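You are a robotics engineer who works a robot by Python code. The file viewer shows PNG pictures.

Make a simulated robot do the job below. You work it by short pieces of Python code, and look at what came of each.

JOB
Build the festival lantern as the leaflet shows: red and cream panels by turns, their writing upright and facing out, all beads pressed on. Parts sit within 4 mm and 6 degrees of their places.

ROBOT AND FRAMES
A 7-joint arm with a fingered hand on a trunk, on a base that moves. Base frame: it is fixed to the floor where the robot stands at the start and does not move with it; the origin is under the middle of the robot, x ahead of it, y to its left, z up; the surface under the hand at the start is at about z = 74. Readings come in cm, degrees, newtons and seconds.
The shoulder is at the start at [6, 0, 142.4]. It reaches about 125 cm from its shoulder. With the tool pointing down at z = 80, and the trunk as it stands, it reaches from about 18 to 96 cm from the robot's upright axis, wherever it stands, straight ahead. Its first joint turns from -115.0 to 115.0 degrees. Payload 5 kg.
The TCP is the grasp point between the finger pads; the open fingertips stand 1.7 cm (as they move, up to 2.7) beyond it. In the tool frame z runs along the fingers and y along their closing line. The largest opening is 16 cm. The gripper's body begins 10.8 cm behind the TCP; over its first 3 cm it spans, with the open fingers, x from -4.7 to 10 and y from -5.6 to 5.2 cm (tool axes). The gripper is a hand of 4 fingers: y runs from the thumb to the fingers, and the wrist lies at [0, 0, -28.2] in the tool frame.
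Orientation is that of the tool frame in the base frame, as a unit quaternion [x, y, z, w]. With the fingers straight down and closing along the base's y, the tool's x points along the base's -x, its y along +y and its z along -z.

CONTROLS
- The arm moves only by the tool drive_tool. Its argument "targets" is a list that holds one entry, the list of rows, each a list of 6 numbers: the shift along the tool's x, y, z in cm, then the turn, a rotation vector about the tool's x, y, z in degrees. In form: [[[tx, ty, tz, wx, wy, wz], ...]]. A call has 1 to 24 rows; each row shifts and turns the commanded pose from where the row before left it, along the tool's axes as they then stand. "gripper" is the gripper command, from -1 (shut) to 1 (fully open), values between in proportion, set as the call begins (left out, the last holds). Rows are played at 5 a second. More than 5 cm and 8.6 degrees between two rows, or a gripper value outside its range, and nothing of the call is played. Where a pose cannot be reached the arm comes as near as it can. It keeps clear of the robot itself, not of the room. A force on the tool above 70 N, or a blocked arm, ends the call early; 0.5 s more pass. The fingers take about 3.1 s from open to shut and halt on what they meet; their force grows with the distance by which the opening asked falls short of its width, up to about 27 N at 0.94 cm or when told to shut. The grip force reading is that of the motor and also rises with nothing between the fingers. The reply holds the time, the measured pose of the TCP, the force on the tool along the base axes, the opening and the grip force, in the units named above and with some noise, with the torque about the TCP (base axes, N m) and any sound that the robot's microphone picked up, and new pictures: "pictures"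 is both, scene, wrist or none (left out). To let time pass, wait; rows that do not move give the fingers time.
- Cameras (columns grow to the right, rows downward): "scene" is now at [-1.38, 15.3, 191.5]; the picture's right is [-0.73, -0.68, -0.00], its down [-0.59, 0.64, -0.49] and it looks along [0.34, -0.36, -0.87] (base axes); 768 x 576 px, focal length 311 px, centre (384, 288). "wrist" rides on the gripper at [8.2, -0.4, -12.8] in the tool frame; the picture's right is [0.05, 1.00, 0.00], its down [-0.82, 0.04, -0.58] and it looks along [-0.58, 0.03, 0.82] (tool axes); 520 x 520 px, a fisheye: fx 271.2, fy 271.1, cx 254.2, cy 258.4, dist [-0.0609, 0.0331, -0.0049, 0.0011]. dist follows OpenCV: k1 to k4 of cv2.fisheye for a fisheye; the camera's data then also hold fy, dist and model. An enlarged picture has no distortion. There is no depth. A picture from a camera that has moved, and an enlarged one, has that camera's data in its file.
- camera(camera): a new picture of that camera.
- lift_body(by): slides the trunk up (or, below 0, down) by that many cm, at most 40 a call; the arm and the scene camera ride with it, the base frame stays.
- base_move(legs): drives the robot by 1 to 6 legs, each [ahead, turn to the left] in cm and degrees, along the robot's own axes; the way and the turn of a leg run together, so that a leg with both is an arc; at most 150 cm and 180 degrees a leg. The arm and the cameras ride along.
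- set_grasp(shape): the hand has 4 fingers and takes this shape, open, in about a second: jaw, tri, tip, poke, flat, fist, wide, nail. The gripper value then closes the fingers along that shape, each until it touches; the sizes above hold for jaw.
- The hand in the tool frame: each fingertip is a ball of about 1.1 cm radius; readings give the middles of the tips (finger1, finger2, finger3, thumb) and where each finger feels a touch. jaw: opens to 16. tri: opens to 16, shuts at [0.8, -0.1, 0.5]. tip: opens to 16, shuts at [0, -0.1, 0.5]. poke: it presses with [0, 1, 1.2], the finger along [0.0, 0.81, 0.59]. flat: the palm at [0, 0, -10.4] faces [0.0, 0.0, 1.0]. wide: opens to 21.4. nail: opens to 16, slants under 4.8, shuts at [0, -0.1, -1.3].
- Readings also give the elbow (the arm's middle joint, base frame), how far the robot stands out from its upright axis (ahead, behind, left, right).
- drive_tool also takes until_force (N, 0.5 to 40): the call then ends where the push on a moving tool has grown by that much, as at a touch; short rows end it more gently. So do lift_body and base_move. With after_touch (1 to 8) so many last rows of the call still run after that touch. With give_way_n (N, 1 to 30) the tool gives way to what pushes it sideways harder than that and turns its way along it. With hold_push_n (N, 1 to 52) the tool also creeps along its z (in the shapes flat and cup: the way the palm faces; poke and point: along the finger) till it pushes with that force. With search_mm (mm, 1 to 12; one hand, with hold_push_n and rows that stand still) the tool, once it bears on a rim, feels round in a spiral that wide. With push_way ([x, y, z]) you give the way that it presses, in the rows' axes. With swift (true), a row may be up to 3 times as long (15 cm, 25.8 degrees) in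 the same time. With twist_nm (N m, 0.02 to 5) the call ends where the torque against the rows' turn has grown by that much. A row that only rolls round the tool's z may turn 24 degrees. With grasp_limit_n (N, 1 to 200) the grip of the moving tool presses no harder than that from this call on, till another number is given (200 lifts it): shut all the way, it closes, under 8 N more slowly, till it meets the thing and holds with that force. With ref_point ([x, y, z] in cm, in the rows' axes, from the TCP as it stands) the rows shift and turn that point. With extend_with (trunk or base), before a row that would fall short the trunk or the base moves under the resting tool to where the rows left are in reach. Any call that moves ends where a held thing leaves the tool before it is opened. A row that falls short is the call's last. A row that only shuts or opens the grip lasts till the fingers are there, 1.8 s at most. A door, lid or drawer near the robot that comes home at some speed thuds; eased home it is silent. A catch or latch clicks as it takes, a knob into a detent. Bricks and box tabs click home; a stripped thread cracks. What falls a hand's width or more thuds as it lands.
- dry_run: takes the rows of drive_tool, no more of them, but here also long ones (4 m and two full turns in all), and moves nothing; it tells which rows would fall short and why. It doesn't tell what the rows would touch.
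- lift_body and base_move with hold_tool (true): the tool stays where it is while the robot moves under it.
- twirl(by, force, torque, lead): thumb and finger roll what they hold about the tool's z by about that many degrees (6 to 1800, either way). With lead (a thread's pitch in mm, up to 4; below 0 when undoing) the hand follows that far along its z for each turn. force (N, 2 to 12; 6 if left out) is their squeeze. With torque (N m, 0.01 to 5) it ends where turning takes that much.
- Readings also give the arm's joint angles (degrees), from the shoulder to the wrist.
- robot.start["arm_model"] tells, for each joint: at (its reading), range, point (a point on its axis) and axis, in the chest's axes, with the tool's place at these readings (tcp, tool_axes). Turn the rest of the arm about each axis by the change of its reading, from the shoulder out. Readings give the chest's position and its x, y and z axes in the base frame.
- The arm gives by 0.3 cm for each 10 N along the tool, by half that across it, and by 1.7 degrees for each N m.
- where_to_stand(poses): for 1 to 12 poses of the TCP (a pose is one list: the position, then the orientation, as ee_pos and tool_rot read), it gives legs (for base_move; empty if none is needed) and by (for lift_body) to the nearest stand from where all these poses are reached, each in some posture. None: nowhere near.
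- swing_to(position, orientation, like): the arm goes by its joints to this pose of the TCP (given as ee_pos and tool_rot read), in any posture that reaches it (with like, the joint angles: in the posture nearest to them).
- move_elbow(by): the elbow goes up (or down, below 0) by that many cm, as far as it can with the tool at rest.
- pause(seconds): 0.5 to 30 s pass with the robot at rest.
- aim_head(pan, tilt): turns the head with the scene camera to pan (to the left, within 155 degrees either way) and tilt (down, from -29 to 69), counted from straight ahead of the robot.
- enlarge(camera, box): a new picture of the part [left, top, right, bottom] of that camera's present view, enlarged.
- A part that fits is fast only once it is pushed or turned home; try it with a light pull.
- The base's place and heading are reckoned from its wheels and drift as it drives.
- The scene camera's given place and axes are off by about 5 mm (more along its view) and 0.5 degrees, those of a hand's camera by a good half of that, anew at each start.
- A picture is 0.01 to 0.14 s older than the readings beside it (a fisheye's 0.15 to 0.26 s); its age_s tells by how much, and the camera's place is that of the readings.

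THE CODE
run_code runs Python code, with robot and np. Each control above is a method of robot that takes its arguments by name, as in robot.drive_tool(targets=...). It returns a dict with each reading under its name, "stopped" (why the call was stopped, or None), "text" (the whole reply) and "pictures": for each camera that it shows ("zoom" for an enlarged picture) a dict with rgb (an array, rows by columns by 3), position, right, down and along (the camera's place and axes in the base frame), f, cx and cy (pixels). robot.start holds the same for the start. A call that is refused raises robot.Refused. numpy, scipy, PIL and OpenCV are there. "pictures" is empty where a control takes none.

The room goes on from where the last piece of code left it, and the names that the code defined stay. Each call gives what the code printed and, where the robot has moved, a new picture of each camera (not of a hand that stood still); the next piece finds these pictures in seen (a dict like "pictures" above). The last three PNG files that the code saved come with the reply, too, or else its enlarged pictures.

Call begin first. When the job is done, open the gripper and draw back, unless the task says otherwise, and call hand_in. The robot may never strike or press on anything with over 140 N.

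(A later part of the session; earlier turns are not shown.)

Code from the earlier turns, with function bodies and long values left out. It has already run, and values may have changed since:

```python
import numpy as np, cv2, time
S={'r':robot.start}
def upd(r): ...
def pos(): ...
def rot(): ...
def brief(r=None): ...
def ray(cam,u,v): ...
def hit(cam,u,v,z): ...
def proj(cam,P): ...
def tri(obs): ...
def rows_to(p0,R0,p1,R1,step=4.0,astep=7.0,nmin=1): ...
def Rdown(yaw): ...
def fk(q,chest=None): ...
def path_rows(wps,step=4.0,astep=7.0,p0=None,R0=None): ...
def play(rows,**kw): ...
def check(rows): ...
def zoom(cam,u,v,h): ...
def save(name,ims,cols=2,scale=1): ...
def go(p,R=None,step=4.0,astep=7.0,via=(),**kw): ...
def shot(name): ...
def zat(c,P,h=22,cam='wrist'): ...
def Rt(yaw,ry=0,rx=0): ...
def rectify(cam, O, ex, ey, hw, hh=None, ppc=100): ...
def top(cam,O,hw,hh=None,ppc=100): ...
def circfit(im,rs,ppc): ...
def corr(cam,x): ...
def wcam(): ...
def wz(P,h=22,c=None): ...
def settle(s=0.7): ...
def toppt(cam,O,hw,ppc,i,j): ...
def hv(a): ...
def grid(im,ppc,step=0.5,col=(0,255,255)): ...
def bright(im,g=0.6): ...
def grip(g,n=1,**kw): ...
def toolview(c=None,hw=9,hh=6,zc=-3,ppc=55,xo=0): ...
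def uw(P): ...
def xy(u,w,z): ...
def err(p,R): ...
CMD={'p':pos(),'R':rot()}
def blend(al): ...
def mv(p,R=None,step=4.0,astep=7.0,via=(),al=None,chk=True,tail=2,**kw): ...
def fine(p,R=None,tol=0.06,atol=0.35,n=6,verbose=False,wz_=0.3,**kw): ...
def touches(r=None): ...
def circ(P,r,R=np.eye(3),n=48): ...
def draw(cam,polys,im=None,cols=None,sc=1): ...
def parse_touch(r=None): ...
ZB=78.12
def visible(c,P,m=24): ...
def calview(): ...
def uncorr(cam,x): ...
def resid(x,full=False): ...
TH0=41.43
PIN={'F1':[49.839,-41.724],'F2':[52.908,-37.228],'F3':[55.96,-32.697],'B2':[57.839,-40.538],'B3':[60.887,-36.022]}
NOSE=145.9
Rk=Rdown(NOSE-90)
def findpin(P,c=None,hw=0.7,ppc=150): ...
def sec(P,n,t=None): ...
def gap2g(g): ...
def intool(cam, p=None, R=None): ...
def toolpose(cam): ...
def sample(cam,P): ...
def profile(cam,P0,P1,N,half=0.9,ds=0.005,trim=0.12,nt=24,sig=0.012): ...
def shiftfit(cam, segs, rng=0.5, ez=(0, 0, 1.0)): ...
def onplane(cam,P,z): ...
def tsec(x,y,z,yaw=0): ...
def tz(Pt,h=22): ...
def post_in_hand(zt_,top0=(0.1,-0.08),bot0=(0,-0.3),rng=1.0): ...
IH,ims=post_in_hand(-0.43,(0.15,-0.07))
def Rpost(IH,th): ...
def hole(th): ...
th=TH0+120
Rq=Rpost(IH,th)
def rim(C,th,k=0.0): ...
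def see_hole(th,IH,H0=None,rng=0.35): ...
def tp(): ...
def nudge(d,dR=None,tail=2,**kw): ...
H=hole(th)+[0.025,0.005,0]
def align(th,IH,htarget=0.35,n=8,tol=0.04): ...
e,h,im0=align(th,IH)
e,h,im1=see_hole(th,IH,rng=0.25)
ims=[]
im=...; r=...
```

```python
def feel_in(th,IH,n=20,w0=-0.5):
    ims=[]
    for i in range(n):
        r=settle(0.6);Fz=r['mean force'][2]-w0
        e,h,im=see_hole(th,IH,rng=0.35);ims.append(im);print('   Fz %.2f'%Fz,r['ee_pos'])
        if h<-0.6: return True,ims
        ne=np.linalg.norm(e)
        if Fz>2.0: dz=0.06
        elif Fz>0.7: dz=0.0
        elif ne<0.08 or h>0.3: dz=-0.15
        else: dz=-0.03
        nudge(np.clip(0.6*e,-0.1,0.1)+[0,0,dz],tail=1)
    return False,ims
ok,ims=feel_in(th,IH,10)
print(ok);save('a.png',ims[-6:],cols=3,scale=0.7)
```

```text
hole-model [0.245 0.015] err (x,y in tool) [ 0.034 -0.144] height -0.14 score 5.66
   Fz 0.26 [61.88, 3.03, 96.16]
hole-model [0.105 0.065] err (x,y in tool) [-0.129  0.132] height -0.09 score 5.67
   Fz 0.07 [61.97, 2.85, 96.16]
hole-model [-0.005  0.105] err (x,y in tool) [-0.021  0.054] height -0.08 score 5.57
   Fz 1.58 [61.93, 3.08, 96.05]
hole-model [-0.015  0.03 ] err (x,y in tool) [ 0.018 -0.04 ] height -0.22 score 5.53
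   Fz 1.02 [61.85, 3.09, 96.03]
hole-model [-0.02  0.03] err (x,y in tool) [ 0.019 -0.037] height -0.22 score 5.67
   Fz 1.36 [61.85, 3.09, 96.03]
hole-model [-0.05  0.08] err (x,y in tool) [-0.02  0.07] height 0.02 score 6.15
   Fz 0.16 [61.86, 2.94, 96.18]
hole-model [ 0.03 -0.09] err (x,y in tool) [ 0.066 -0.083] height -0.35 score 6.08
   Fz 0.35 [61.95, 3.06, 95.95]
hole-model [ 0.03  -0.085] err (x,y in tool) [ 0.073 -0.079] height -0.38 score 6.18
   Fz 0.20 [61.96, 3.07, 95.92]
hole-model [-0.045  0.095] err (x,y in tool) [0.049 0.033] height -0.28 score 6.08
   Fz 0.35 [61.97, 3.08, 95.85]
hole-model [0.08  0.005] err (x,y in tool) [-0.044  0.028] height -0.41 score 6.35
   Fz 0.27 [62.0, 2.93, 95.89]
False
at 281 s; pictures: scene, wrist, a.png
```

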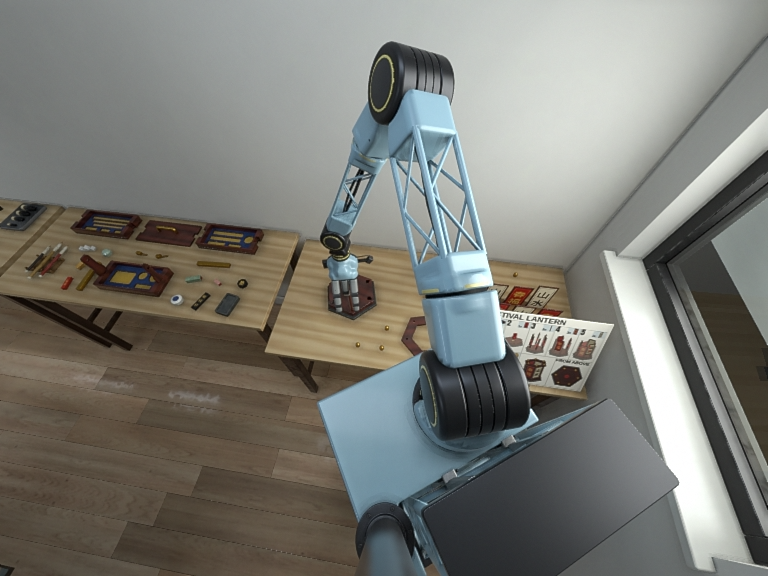

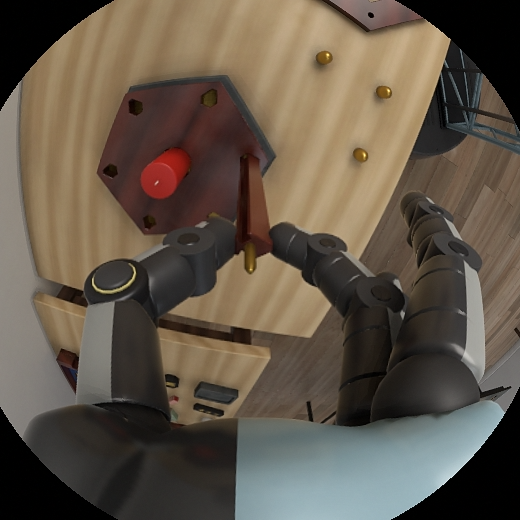

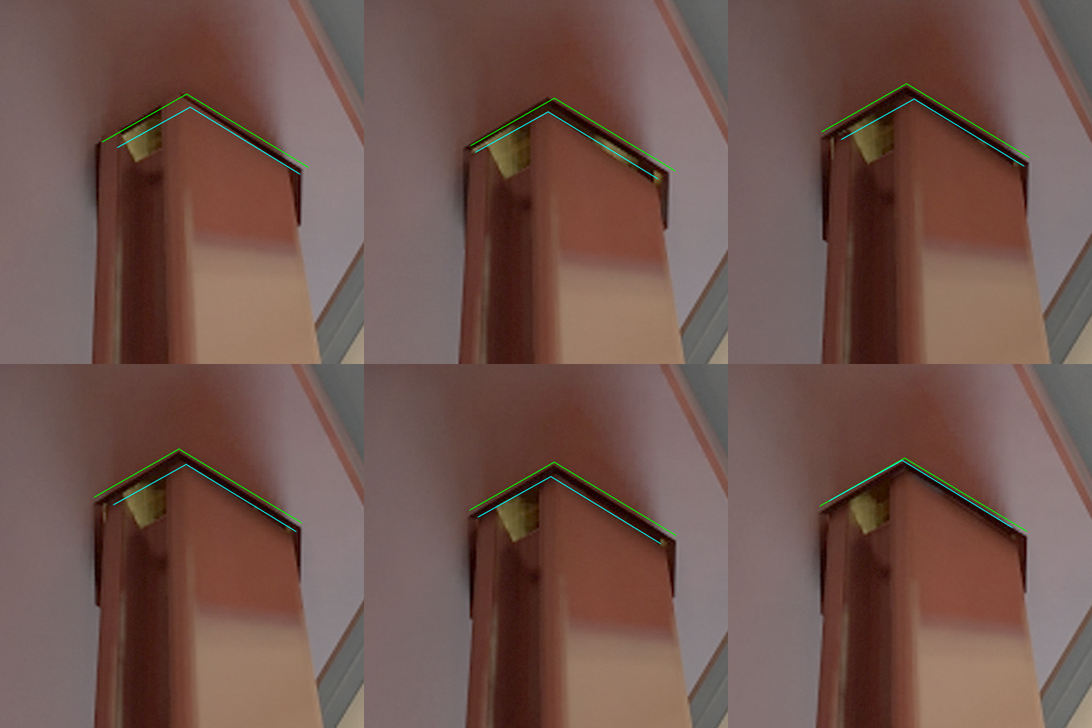

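```python
r=nudge([0,0,-3.6],step=0.2,until_force=4);print(r['text']);r=settle();print(r['mean force'])
z=wz(hole(th),22)
save('a.png',[bright(z['rgb'])])
```

```text
STOPPED stopped in row 9: the force on the tool changed by as much as was asked; the commanded pose now lies on the row's line, as far along as the tool got
t: 283.6
ee_pos: [61.84, 3.09, 94.27]
tool_rot: [-0.566, 0.825, 0.007, -0.012]
wrist_force: [-0.7, -0.3, 2.1]
wrist_torque: [-0.02, 0.0, 0.01]
finger_gap: 1.55
grip_force: 14.2
shape: tip
fingertips: [[2.97, 9.5, 0.38], [-0.03, 1.84, 0.54], [-3.05, 9.45, 0.53], [-0.03, -1.89, 0.4]]
touch: [-, [-0.03, 1.04, 0.61], -, [-0.01, -1.05, 0.36]]
joint angles: [15.3, 59.4, 21.6, 112.9, -59.9, 21.8, -104.2]
elbow: [49.67, -10.27, 164.99]
joints allow a turn about the tool's z of: [360.0, -80.0]
trunk travel left (down, up): [-78.5, 20.5]
robot x, y, heading: [0.27, -0.16, -0.0]
stands out: [69.6, 31.0, 35.0, 35.0]
chest position: [-0.05, 0.02, 143.05]
chest axes: [[1.0, 0.0, -0.0001], [0.0, 1.0, -0.0001], [0.0001, 0.0001, 1.0]]
head pan, tilt: [-25.1, 58.0]
stopped in row 9: the force on the tool changed by as much as was asked; the commanded pose now lies on the row's line, as far along as the tool got
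[-0.06, -0.33, 1.73]
at 284 s; pictures: scene, wrist, a.png
```

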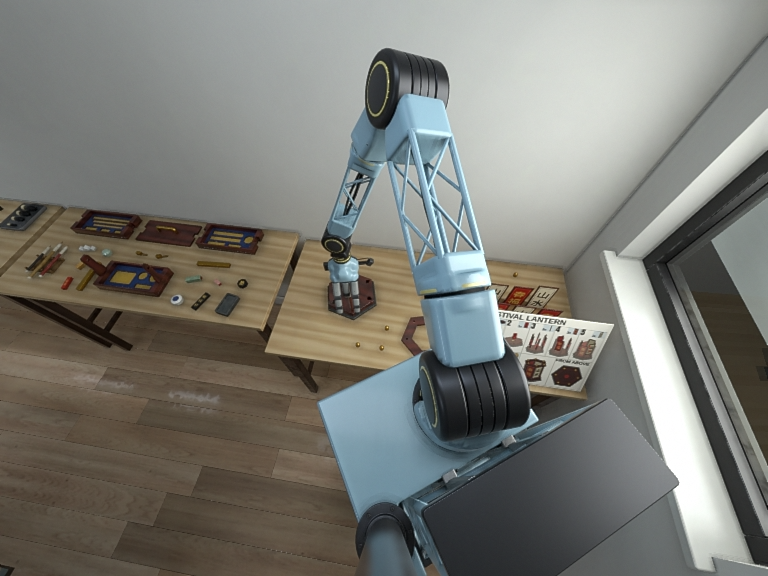

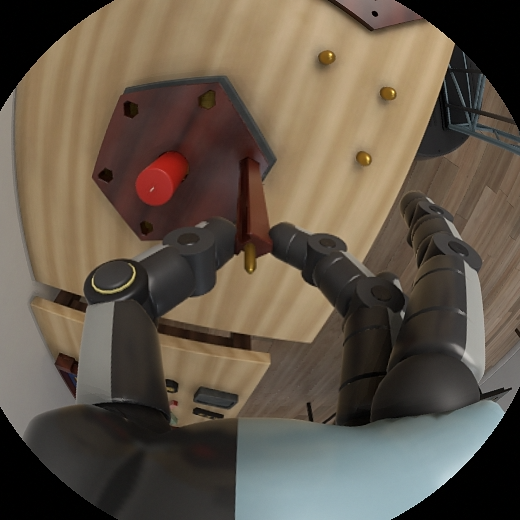

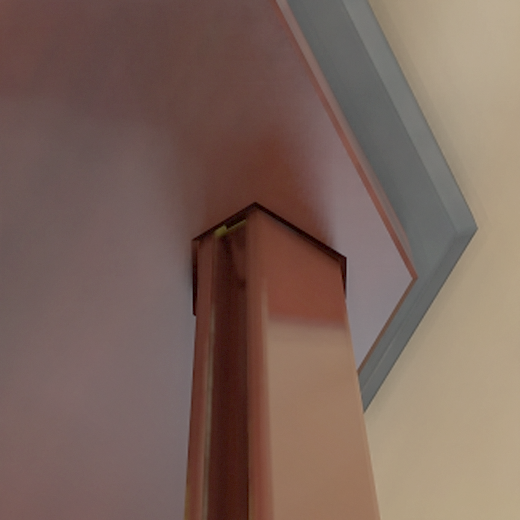

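```python
r=nudge([0,0,-0.9],step=0.1,until_force=8);brief();print(touches());r=settle();print(r['mean force'])
nudge([0,0,0.05])
r=grip(gap2g(3.2),2);r=settle();brief()
nudge([0,0,6.5],step=1.5);settle()
ZP=95.17+(ZB-2.0-74.35)
Q,o,z=findpin(np.r_[hole(th)[:2],ZP]);print(ZP,Q-hole(th))
z=wz(np.r_[hole(th)[:2],ZP-4],45)
save('a.png',[o,draw(z,[sec(np.r_[hole(th)[:2],ZP-2.12],hv(th))],bright(z['rgb']))])
```

```text
STOPPED stopped in row 6: the force on the tool changed by as much as was asked; the commanded pose now lies on the row's line, as far along as the tool got
t 286.1 pos [61.93, 2.96, 94.16] rot [-0.566, 0.825, 0.007, -0.012] F [0.4, 0.1, 3.8] T [0.01, 0.03, -0.01] gap 1.61 gf 14.3 stop stopped in row 6: the force on the tool changed by as much as was asked; the commanded pose now lies on the row's line, as far along as the tool got
['touch: [-, [0.01, 0.96, 0.55], -, [-0.02, -0.99, 0.29]]']
[-0.12, -0.01, 2.93]
t 290.0 pos [62.0, 2.73, 94.14] rot [-0.566, 0.825, 0.007, -0.012] F [1.0, 0.5, 0.2] T [0.02, 0.0, 0.0] gap 3.24 gf 0.1 stop None
96.94000000000001 [-0.031 -0.131 18.82 ]
at 292 s; pictures: scene, wrist, a.png
```

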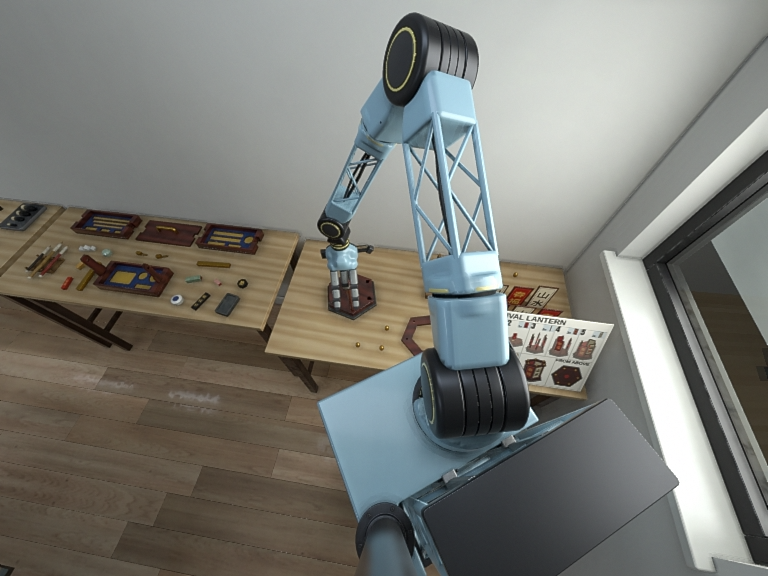

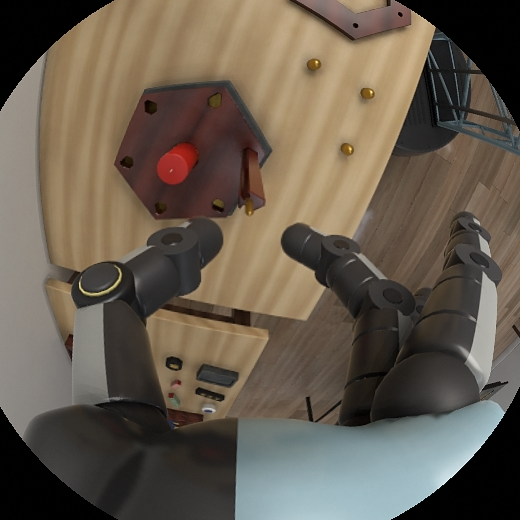

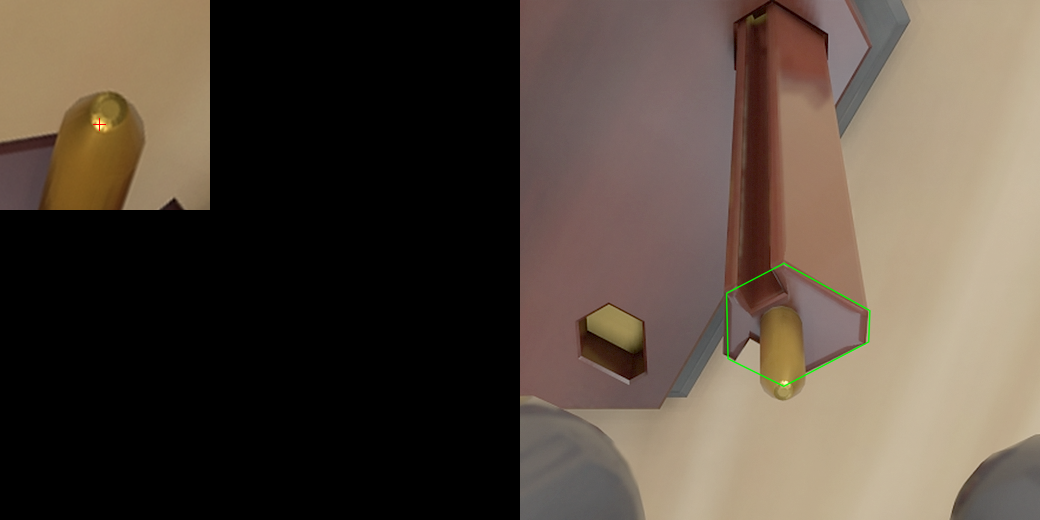

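```python
S['yaw']=69.0
def yaw_of(R): return np.degrees(np.arctan2(R[1,1],R[0,1]))-90
def travel(p,yaw,R=None,zsafe=None,step=3.5,astep=7.5):
    # up to zsafe, across while turning to the unwrapped yaw, then down
    p=np.array(p,float);p0=CMD['p'].copy();y0=yaw_of(CMD['R']);y0+=360*np.round((S['yaw']-y0)/360)
    zs=max(p0[2],p[2]) if zsafe is None else zsafe
    R=Rdown(yaw) if R is None else R
    if zs>p0[2]+0.3: mv([p0[0],p0[1],zs],CMD['R'],step=2.5,tail=0,al=0)
    n=int(max(1,np.ceil(abs(yaw-y0)/60)));via=[]
    for i in range(1,n):
        f=i/n;q=p0+f*(p-p0);via.append(([q[0],q[1],zs],Rdown(y0+f*(yaw-y0))))
    r=mv([p[0],p[1],zs],R,via=via,step=step,astep=astep);S['yaw']=yaw
    if r['stopped']: raise Exception(r['stopped'])
    if p[2]<zs-0.3:
        r=mv(p,R,step=2.0)
        if r['stopped']: raise Exception(r['stopped'])
def pin_at(P,c=None):
    Q,o,z=findpin(P,c);d=(Q-z['position']);d[2]=0
    return Q+0.11*d/max(np.linalg.norm(d),3),o
def pick_post(k):
    P=np.r_[PIN[k],95.17];G=P+0.09*hv(NOSE)
    travel([G[0],G[1],101],NOSE-90,zsafe=103)
    grip(gap2g(3.0))
    mv([G[0],G[1],97.6],Rk,step=1.5);fine([G[0],G[1],97.6],Rk,tol=0.12);settle()
    Q,o=pin_at(P);pc,_=tp();off=(pc-pos())*[1,1,0];print('pin seen off',(Q-P)[:2],'cam-ee',off[:2])
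    assert np.linalg.norm(Q-P)<0.35
    G=P+0.7*(Q-P)-0.5*off+0.09*hv(NOSE);G[2]=92.55
    r=mv(G,Rk,step=0.7,until_force=2.5);assert not r['stopped']
    fine(G,Rk,tol=0.08,until_force=2.5);zpk=(tp()[0][2]+pos()[2])/2
    r=grip(-1,3,grasp_limit_n=14);r=settle();brief();print(r.get('touch'),r['mean force'])
    assert 1.3<r['finger_gap']<1.85
    nudge([0,0,1.0],step=0.3);r=nudge([0,0,5],step=0.7);brief()
    return zpk-93.05+0.04
def carry_post(zt_,th,yaw):
    global IH,Rq
    travel([57,-19,117.5],20,zsafe=117.5);settle()
    IH,ims=post_in_hand(zt_)
    Rq=Rpost(IH,th);pt=hole(th)+[0,0,1.3]-Rq@IH['bot']
    travel(pt+[0,0,2],yaw,Rq,zsafe=117.5);mv(pt,Rq,step=1);fine(pt,Rq,tol=0.12);settle()
    e,h,im=see_hole(th,IH);brief()
    return ims+[im]
zt_=pick_post('F2');th=TH0+60
ims=carry_post(zt_,th,th-90)
save('a.png',ims,cols=3,scale=0.8)
```

```text
pin seen off [-0.055 -0.237] cam-ee [ 0.077 -0.249]
t 310.5 pos [52.74, -37.28, 92.57] rot [-0.468, 0.884, 0.001, 0.002] F [-0.2, -0.3, 0.0] T [0.02, 0.01, -0.03] gap 1.71 gf 14.3 stop None
[None, [0.0, 0.87, 0.55], None, [0.01, -1.1, 0.27]] [-0.24, -0.38, 0.22]
t 313.9 pos [52.73, -37.27, 98.35] rot [-0.468, 0.883, 0.0, 0.003] F [-0.5, 0.1, -0.3] T [0.01, -0.02, 0.03] gap 1.71 gf 13.7 stop None
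in hand: bottom [-0.07  -0.37  17.974] yaw -2.5 score 3.10
hole-model [0.07 0.03] err (x,y in tool) [-0.09 -0.03] height 1.10 score 5.67
t 326.4 pos [68.47, 8.53, 97.35] rot [-0.079, 0.997, 0.009, -0.007] F [0.2, 0.5, -0.3] T [0.01, 0.0, 0.0] gap 1.71 gf 13.5 stop None
at 326 s; pictures: scene, wrist, a.png
```

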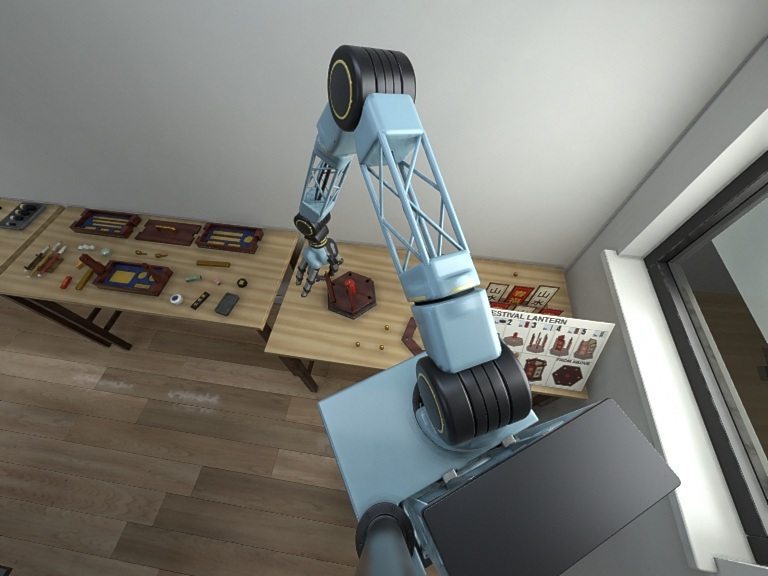

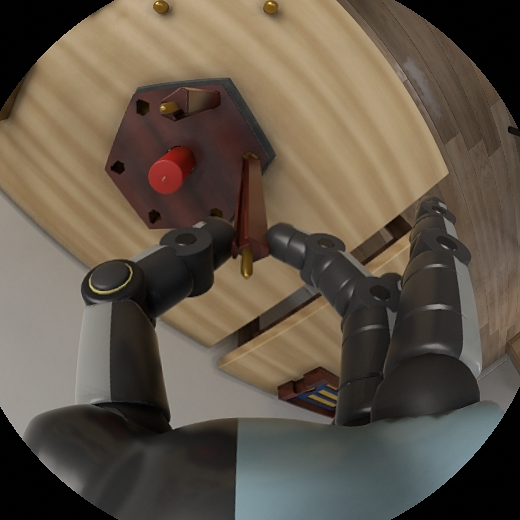

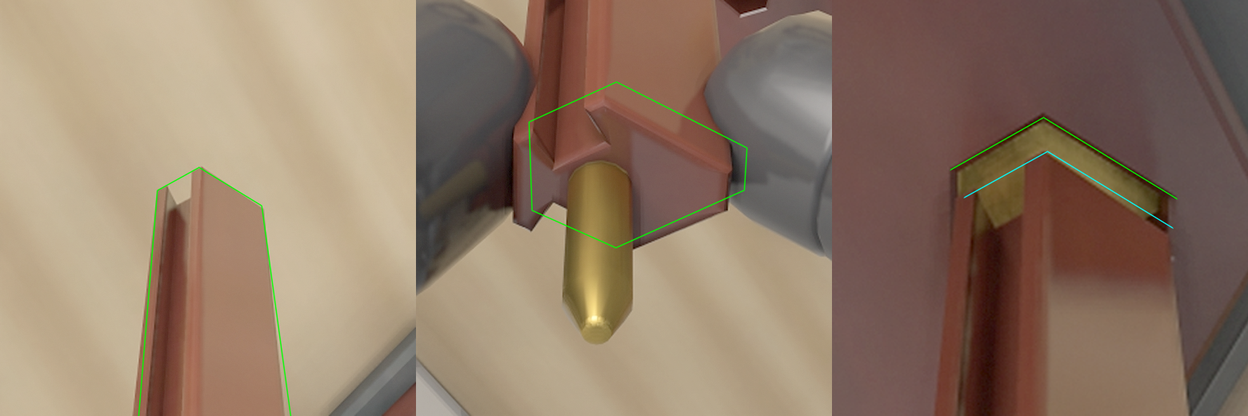

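```python
import io,contextlib
def feel_in(th,IH,n=30,w0=-0.45):
    ims=[];log=[]
    for i in range(n):
        r=settle(0.6);Fz=r['mean force'][2]-w0
        with contextlib.redirect_stdout(io.StringIO()): e,h,im=see_hole(th,IH,rng=0.35)
        ims.append(im);ne=np.linalg.norm(e);log.append('%.2f/%.2f/%.1f'%(ne,h,Fz))
        if h<-0.5 and Fz<1.5: print('err/height/force:',' '.join(log));return True,ims
        if h<-0.75: break
        if Fz>2.0: dz=0.07
        elif Fz>0.7: dz=0.0
        elif h>0.45: dz=-min(0.4,h-0.25)
        elif ne<0.09: dz=-0.16
        else: dz=-0.03
        nudge(np.clip(0.6*e,-0.1,0.1)+[0,0,dz],tail=1)
    print('err/height/force:',' '.join(log));return False,ims
def seat_post(th):
    r=nudge([0,0,-2.2],step=0.2,until_force=4);settle()
    d=ZB+0.09-((tp()[0][2]+pos()[2])/2+(rot()@IH['bot'])[2]);print('depth %.2f'%d);assert 1.75<d<2.35
    r=nudge([0,0,-0.7],step=0.1,until_force=7);brief();nudge([0,0,0.05])
    r=grip(gap2g(3.2),2);settle();nudge([0,0,6.5],step=1.5);settle()
    z=wz(np.r_[hole(th)[:2],ZP-4],45)
    return draw(z,[sec(np.r_[hole(th)[:2],ZP-2.12],hv(th))],bright(z['rgb']))
IH['top'][:2]=[-0.07,-0.23];Rq=Rpost(IH,th);pt=hole(th)+[0,0,1.2]-Rq@IH['bot'];mv(pt,Rq,step=1)
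ok,ims=feel_in(th,IH)
out=[ims[-1]]
if ok: out.append(seat_post(th))
save('a.png',out,scale=0.8)
```

```text
err/height/force: 0.15/1.05/0.0 0.13/0.78/-0.1 0.08/0.39/-0.2 0.04/0.14/0.3 0.04/-0.08/-0.1 0.02/-0.19/0.1 0.04/-0.32/-0.3 0.05/-0.42/0.4 0.03/-0.45/0.4 0.13/-0.75/0.4
STOPPED stopped in row 10: the force on the tool changed by as much as was asked; the commanded pose now lies on the row's line, as far along as the tool got
depth 2.03
STOPPED stopped in row 5: the force on the tool changed by as much as was asked; the commanded pose now lies on the row's line, as far along as the tool got
t 343.2 pos [68.49, 8.89, 94.25] rot [-0.075, 0.997, 0.001, -0.001] F [-0.2, 0.2, 4.0] T [-0.01, -0.01, 0.04] gap 1.76 gf 13.8 stop stopped in row 5: the force on the tool changed by as much as was asked; the commanded pose now lies on the row's line, as far along as the tool got
at 349 s; pictures: scene, wrist, a.png
```

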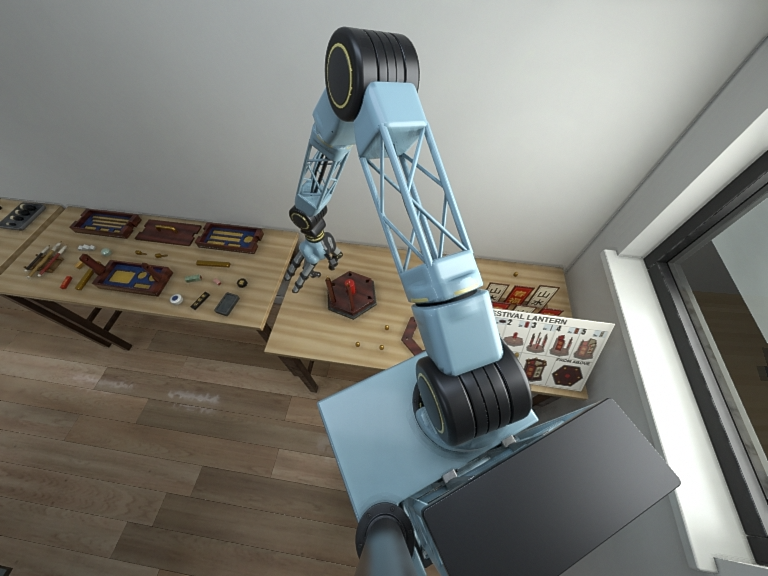

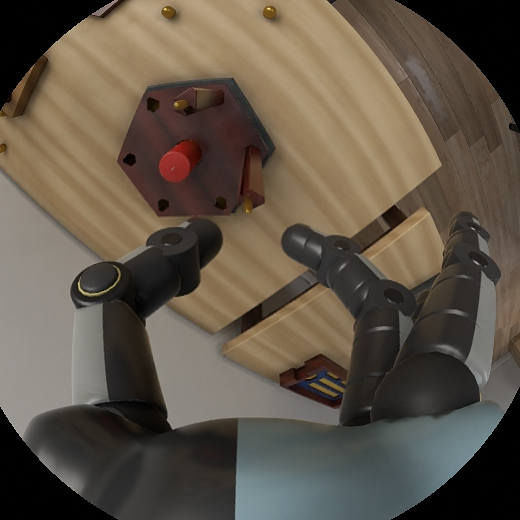

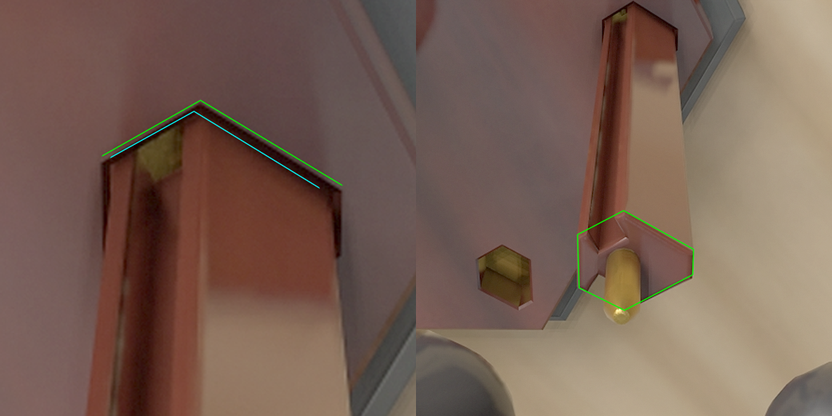

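```python
def carry_post(zt_,th,yaw):
    global IH,Rq
    travel([57,-19,117.5],20,zsafe=117.5)
    ys=[]
    for i in range(3):
        t=settle(0.5)['touch'];ys.append((t[1][1]+t[3][1])/2)
    IH,ims=post_in_hand(zt_,(0.02,np.mean(ys)-0.15))
    Rq=Rpost(IH,th);pt=hole(th)+[0,0,1.3]-Rq@IH['bot']
    travel(pt+[0,0,2],yaw,Rq,zsafe=117.5);mv(pt,Rq,step=1);fine(pt,Rq,tol=0.12);settle()
    e,h,im=see_hole(th,IH);brief();print(S['r']['joint angles'])
    assert np.linalg.norm(e)<0.4
    return ims+[im]
def do_post(k,th_,yaw):
    global th,out
    th=th_;out=[]
    try:
        zt_=pick_post(k)
        out+=carry_post(zt_,th,yaw)
        ok,ims=feel_in(th,IH);out.append(ims[-1])
        if ok: out.append(seat_post(th))
    finally:
        if out: save('a.png',out,cols=3,scale=0.6)
do_post('F1',TH0,TH0-90)
```

```text
pin seen off [-0.134 -0.141] cam-ee [0.163 0.092]
t 368.6 pos [49.54, -41.82, 92.52] rot [-0.469, 0.883, 0.001, -0.001] F [-0.1, 0.2, 0.6] T [0.02, 0.05, -0.01] gap 1.56 gf 13.9 stop None
[None, [0.0, 1.11, 0.6], None, [-0.02, -0.83, 0.39]] [0.01, -0.15, -0.17]
t 372.1 pos [49.69, -41.77, 98.75] rot [-0.469, 0.883, 0.001, -0.001] F [0.4, 0.3, -0.7] T [0.03, -0.02, -0.01] gap 1.56 gf 13.8 stop None
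in hand: bottom [-0.07  -0.61  18.031] yaw -2.5 score 3.27
hole-model [-0.055 -0.01 ] err (x,y in tool) [-0.095 -0.164] height 1.26 score 4.54
t 386.0 pos [76.46, 5.64, 97.55] rot [0.43, 0.903, 0.017, 0.004] F [0.8, 0.5, -0.1] T [0.02, 0.02, 0.0] gap 1.49 gf 14.0 stop None
[4.6, 59.6, 12.0, 93.8, -19.6, 27.1, -20.2]
err/height/force: 0.19/1.26/0.0 0.15/0.92/-0.2 0.11/0.48/-0.1 0.08/0.19/0.3 0.05/0.10/0.3 0.07/-0.10/-0.1 0.03/-0.23/0.5 0.02/-0.38/0.2 0.08/-0.55/-0.1
STOPPED stopped in row 10: the force on the tool changed by as much as was asked; the commanded pose now lies on the row's line, as far along as the tool got
depth 1.86
STOPPED stopped in row 6: the force on the tool changed by as much as was asked; the commanded pose now lies on the row's line, as far along as the tool got
t 401.6 pos [76.49, 5.38, 94.32] rot [0.429, 0.903, 0.017, 0.005] F [0.2, 0.5, 3.4] T [-0.02, -0.02, 0.02] gap 1.48 gf 14.1 stop stopped in row 6: the force on the tool changed by as much as was asked; the commanded pose now lies on the row's line, as far along as the tool got
at 407 s; pictures: scene, wrist, a.png
```

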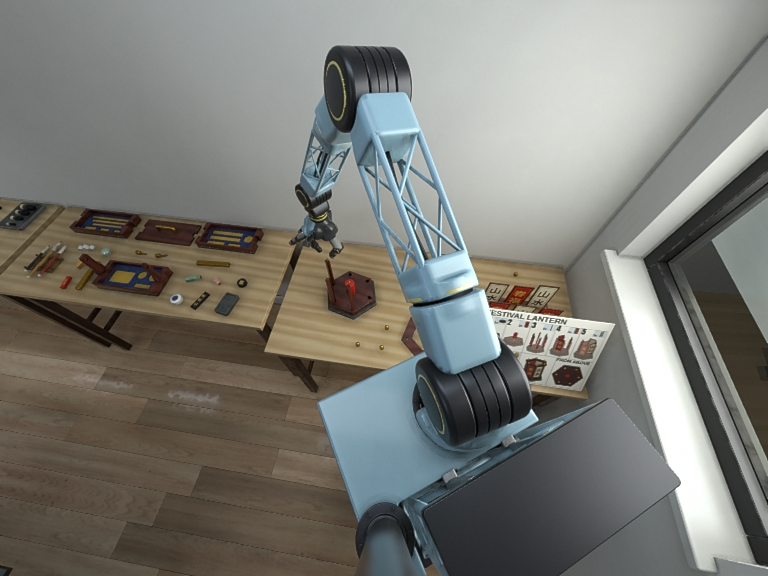

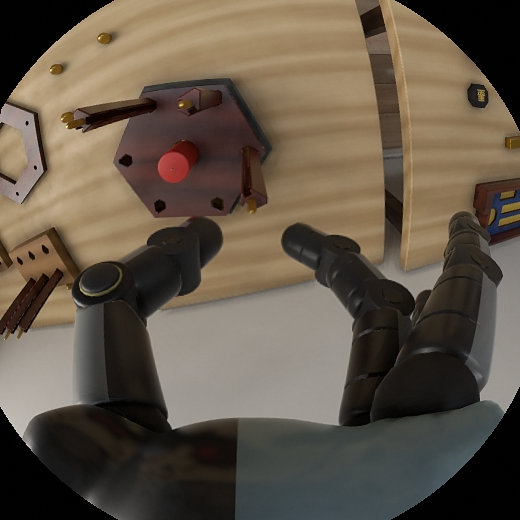

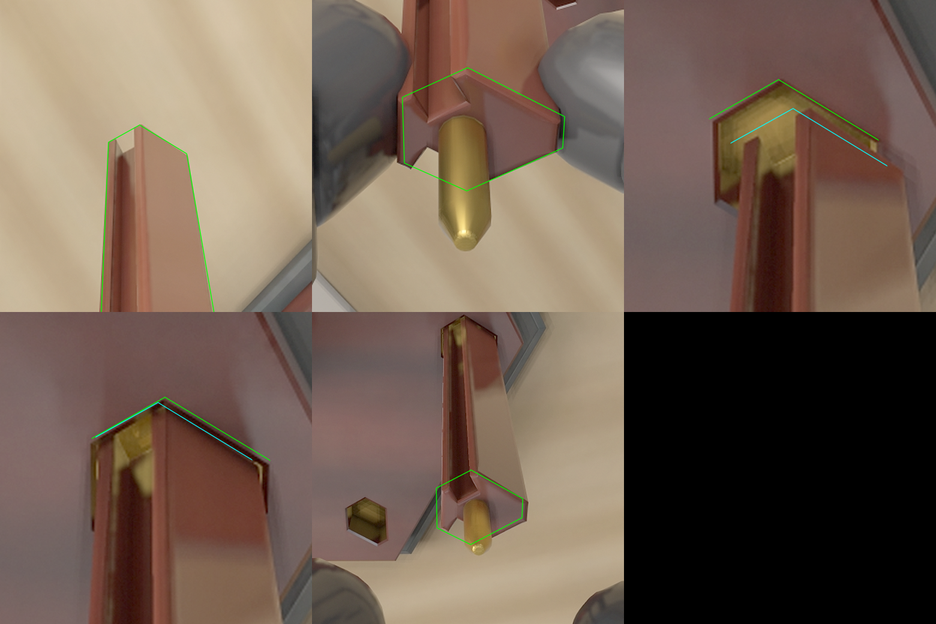

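```python
do_post('B3',TH0-60,TH0-150)
```

```text
pin seen off [-0.12  -0.136] cam-ee [-0.049 -0.107]
t 423.1 pos [60.79, -35.96, 92.56] rot [-0.467, 0.885, 0.001, 0.0] F [-0.1, 0.1, -0.6] T [0.0, 0.02, 0.0] gap 1.5 gf 14.1 stop None
[None, [-0.01, 0.88, 0.54], None, [-0.03, -1.05, 0.43]] [-0.2, 0.25, 0.09]
t 426.6 pos [60.89, -35.88, 98.54] rot [-0.467, 0.885, 0.001, 0.0] F [-0.9, 0.4, -0.5] T [0.01, -0.03, 0.02] gap 1.5 gf 13.7 stop None
in hand: bottom [ 0.025 -0.515 17.992] yaw -2.5 score 3.17
hole-model [-0.04   0.125] err (x,y in tool) [-0.335 -0.   ] height 1.23 score 4.75
t 441.7 pos [78.19, -2.6, 97.43] rot [0.825, 0.564, 0.007, 0.008] F [-0.1, 0.4, 0.1] T [-0.01, -0.01, 0.0] gap 1.49 gf 14.0 stop None
[4.0, 60.1, 2.9, 90.7, -5.7, 28.3, 23.6]
err/height/force: 0.34/1.23/-0.1 0.23/0.79/-0.1 0.24/0.22/0.1 0.08/0.27/0.4 0.07/0.08/-0.0 0.08/0.02/0.4 0.07/-0.16/1.8 0.10/-0.11/0.9 0.07/-0.09/3.4 0.04/-0.01/1.8 0.04/-0.01/1.8 0.04/-0.01/1.4 0.03/-0.01/1.7 0.03/-0.01/1.5 0.03/-0.01/1.4 0.12/-0.11/1.3 0.12/-0.11/0.7 0.01/-0.11/1.2 0.01/-0.11/1.2 0.01/-0.11/1.5 0.09/-0.18/3.3 0.05/-0.12/1.8 0.04/-0.12/1.2 0.13/-0.09/-0.1 0.03/-0.14/-0.1 0.09/-0.14/3.4 0.07/-0.05/3.2 0.07/-0.04/1.4 0.07/-0.16/1.5 0.11/-0.04/2.8
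at 476 s; pictures: scene, wrist, a.png
```

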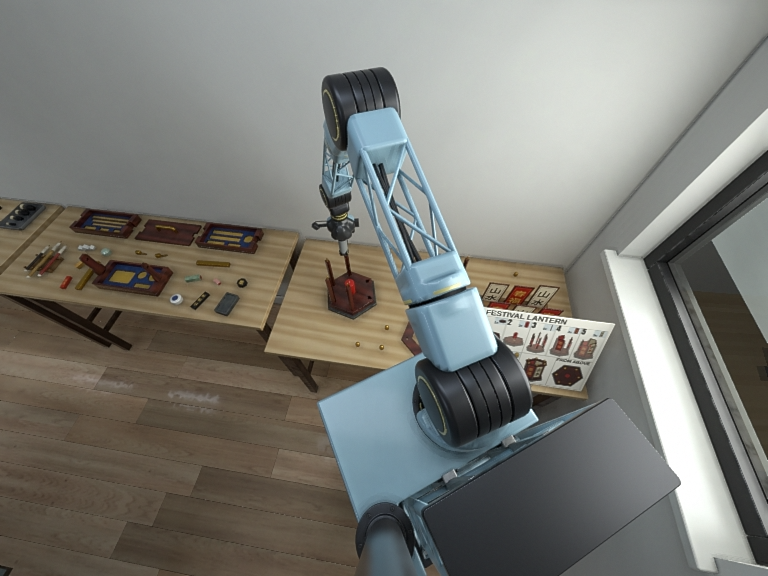

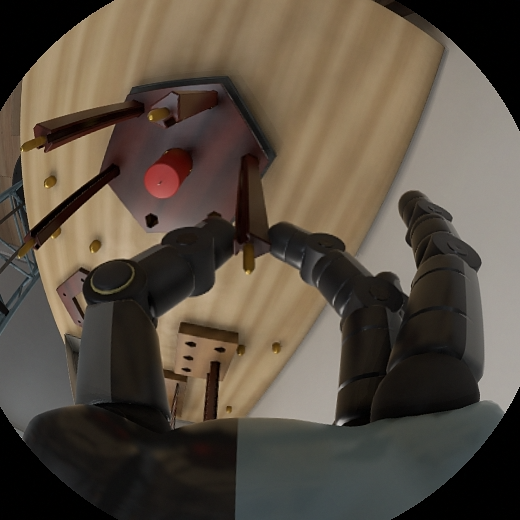

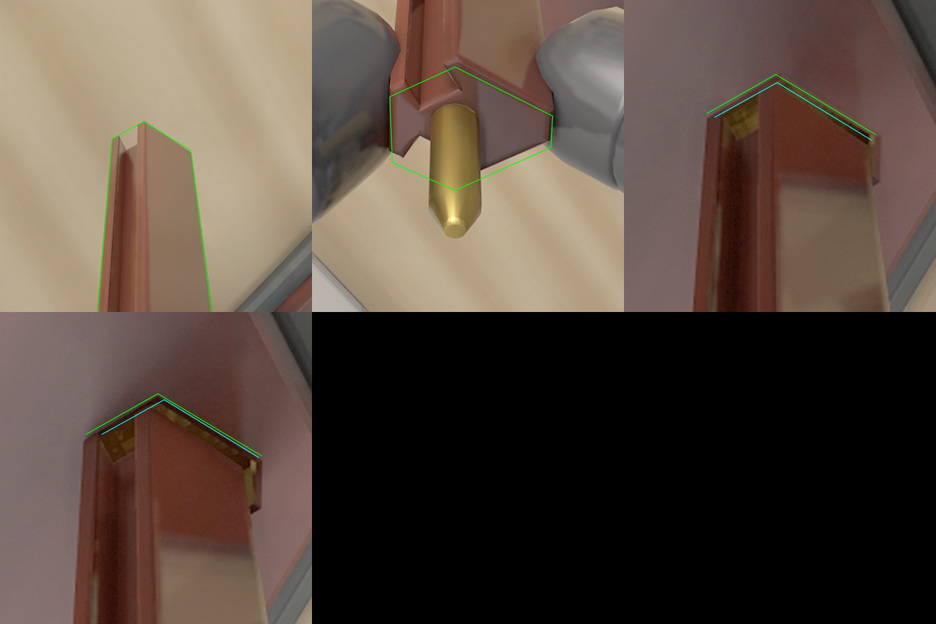

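```python
def refit_bottom(z,IH,rng=0.35):
    tb=intool(z);Cb=IH['bot'].copy();L=Cb[2]
    B=tsec(*Cb,IH['yaw']);T=tsec(*IH['top'],IH['yaw'])
    up=lambda i,f: onplane(tb,B[i]+f*(T[i]-B[i]),L)
    segs=[(B[0],B[1],Cb,'any'),(up(0,0.1),up(0,0.35),Cb,'any'),(up(2,0.15),up(2,0.35),Cb,'any'),(B[2],B[2]+0.2*(B[1]-B[2]),Cb,'any'),(B[1],B[1]+0.2*(B[2]-B[1]),Cb,'any')]
    d,s=shiftfit(tb,segs,rng);return Cb+d
nudge([0,0,1.3]);settle()
z=wz(hole(th),22);nb=refit_bottom(z,IH);print(IH['bot'],nb)
IH2=dict(IH,bot=nb)
e,h,im=see_hole(th,IH2)
save('a.png',[im,bright(z['rgb'])])
```

```text
[ 0.025 -0.515 17.992] [ 0.02  -0.655 17.992]
hole-model [-0.14  -0.185] err (x,y in tool) [ 0.026 -0.008] height 1.36 score 4.33
at 478 s; pictures: scene, wrist, a.png
```

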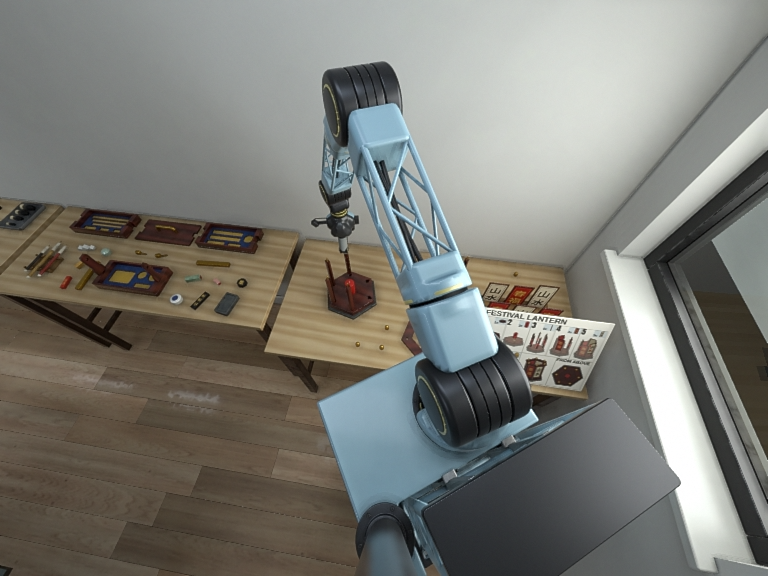

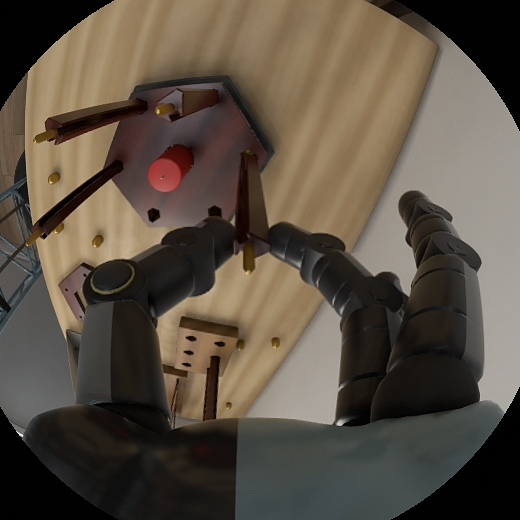

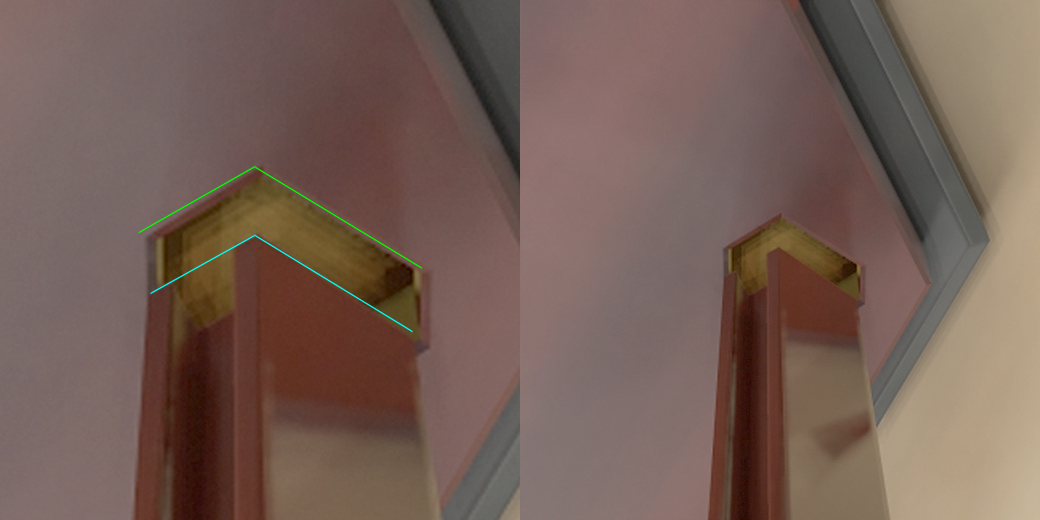

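```python
def feel_in(th,IH,n=45,w0=-0.45):
    ims=[];log=[];nc=0
    for i in range(n):
        r=settle(0.6);Fz=r['mean force'][2]-w0
        p,R=tp();h=(p+R@IH['bot'])[2]-ZB-0.09
        if h>0.7: IH['bot']=refit_bottom(wz(hole(th),22),IH)
        with contextlib.redirect_stdout(io.StringIO()): e,h,im=see_hole(th,IH,rng=0.35)
        e=e+0.03*hv(th)
        ims.append(im);ne=np.linalg.norm(e);log.append('%.2f/%.2f/%.1f'%(ne,h,Fz))
        if h<-0.5 and Fz<1.5: print('err/height/force:',' '.join(log));return True,ims
        if h<-0.75: break
        if Fz>0.7: nc+=1
        if nc>4: nc=0;nudge([0,0,1.2]);log.append('lift');continue
        if Fz>2.0: dz=0.07
        elif Fz>0.7: dz=0.0
        elif h>0.45: dz=-min(0.4,h-0.25)
        elif ne<0.09: dz=-0.16
        else: dz=-0.03
        nudge(np.clip(0.6*e,-0.1,0.1)+[0,0,dz],tail=1)
    print('err/height/force:',' '.join(log));return False,ims
ok,ims=feel_in(th,IH,25)
out=[ims[-1]]
if ok: out.append(seat_post(th))
save('a.png',out,scale=0.7)
```

```text
err/height/force: 0.03/1.36/0.1 0.28/0.78/-0.1 0.19/0.43/0.2 0.17/0.43/0.0 0.03/0.35/-0.1 0.10/0.20/0.0 0.06/0.06/0.2 0.07/-0.02/-0.2 0.10/-0.02/0.2 0.11/-0.01/0.2 0.09/-0.10/0.0 0.06/-0.07/3.0 0.04/-0.11/1.4 0.07/-0.08/3.3 0.03/-0.05/1.5 0.07/-0.21/0.7 lift 0.27/1.00/0.1 0.07/0.65/0.1 0.06/0.21/0.3 0.05/0.04/-0.1 0.06/-0.01/1.0 0.07/-0.18/1.3 0.05/-0.12/0.6 0.07/-0.16/4.5 0.08/-0.15/3.5
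at 507 s; pictures: scene, wrist, a.png
```

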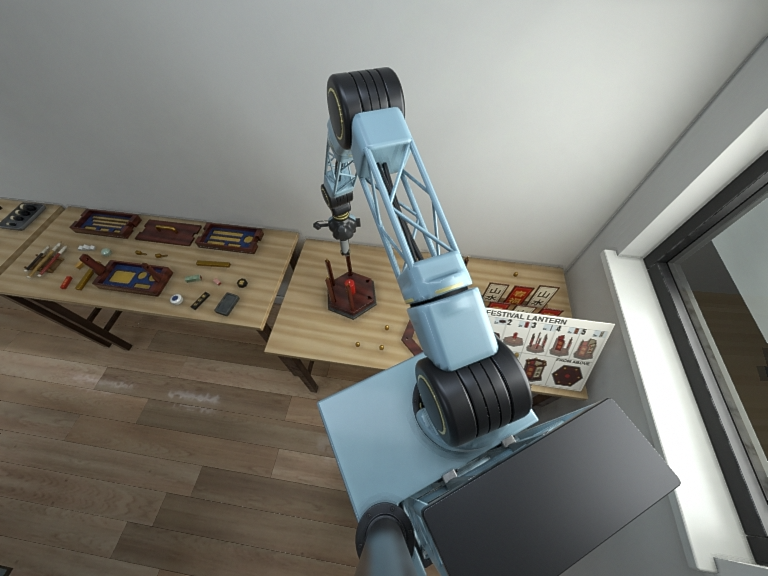

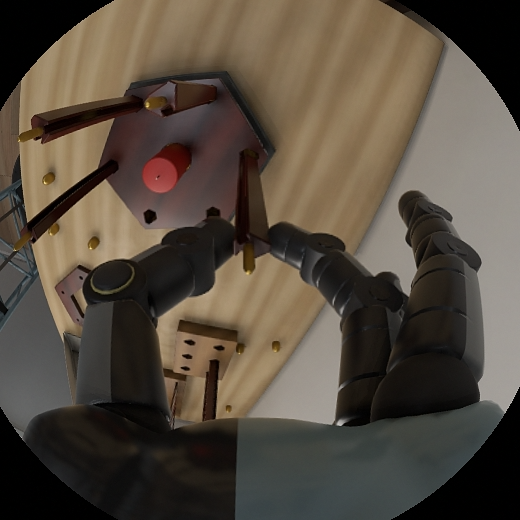

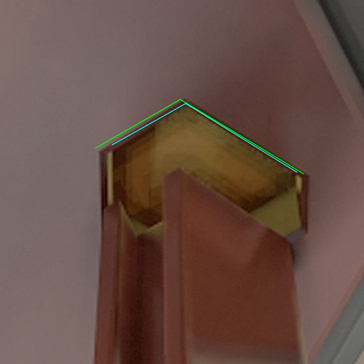

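```python
def shiftfit(cam,segs,rng=0.5,ez=(0,0,1.)):
    g=np.arange(-rng,rng+1e-6,0.005);X,Y=np.meshgrid(g,g);acc=np.zeros_like(X)
    for P0,P1,Pin,mode in segs:
        P0=np.array(P0,float);P1=np.array(P1,float);N=np.cross(P1-P0,ez);N/=np.linalg.norm(N)
        if N@(P0-Pin)<0: N=-N
        s,d=profile(cam,P0,P1,N,half=rng*1.45)
        y=2*d[:,1]-d[:,0]-d[:,2]
        resp={'out':np.maximum(d[:,1],0),'in':np.maximum(-d[:,1],0),'any':np.linalg.norm(d,axis=1),'yout':np.maximum(y+0.5*d[:,1],0),'yin':np.maximum(-y-0.5*d[:,1],0)}[mode]
        acc+=np.sqrt(np.interp(X*N[0]+Y*N[1],s,resp))
    j,i=np.unravel_index(acc.argmax(),acc.shape);return np.array([g[i],g[j],0.]),acc[j,i]/len(segs)
def refit_bottom(z,IH,rng=0.35):
    tb=intool(z);Cb=IH['bot'].copy();L=Cb[2]
    B=tsec(*Cb,IH['yaw']);T=tsec(*IH['top'],IH['yaw'])
    up=lambda i,f: onplane(tb,B[i]+f*(T[i]-B[i]),L)
    lip=B[1]+0.2*(B[2]-B[1]);lipu=lip+up(1,0.1)-B[1]
    segs=[(B[0],B[1],Cb,'yout'),(B[0],B[1],Cb,'yout'),(up(0,0.1),up(0,0.35),Cb,'any'),(up(2,0.15),up(2,0.35),Cb,'any'),(lip,lipu,B[0],'yout')]
    d,s=shiftfit(tb,segs,rng);return Cb+d
print(IH['bot']);IH['bot']=np.array([0.02,-0.655,17.992])
nudge([0,0,1.3]);settle()
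pt=hole(th)+[0,0,1.3]-Rq@IH['bot'];mv(pt,Rq,step=0.5);settle()
z=wz(hole(th),22);IH['bot']=refit_bottom(z,IH);print(IH['bot'])
e,h,im=see_hole(th,IH)
save('a.png',[im],scale=0.8)
```

```text
[ 0.615 -0.645 17.992]
[ 0.03  -0.69  17.992]
hole-model [0.015 0.18 ] err (x,y in tool) [-0.243 -0.022] height 1.02 score 4.96
at 510 s; pictures: scene, wrist, a.png
```

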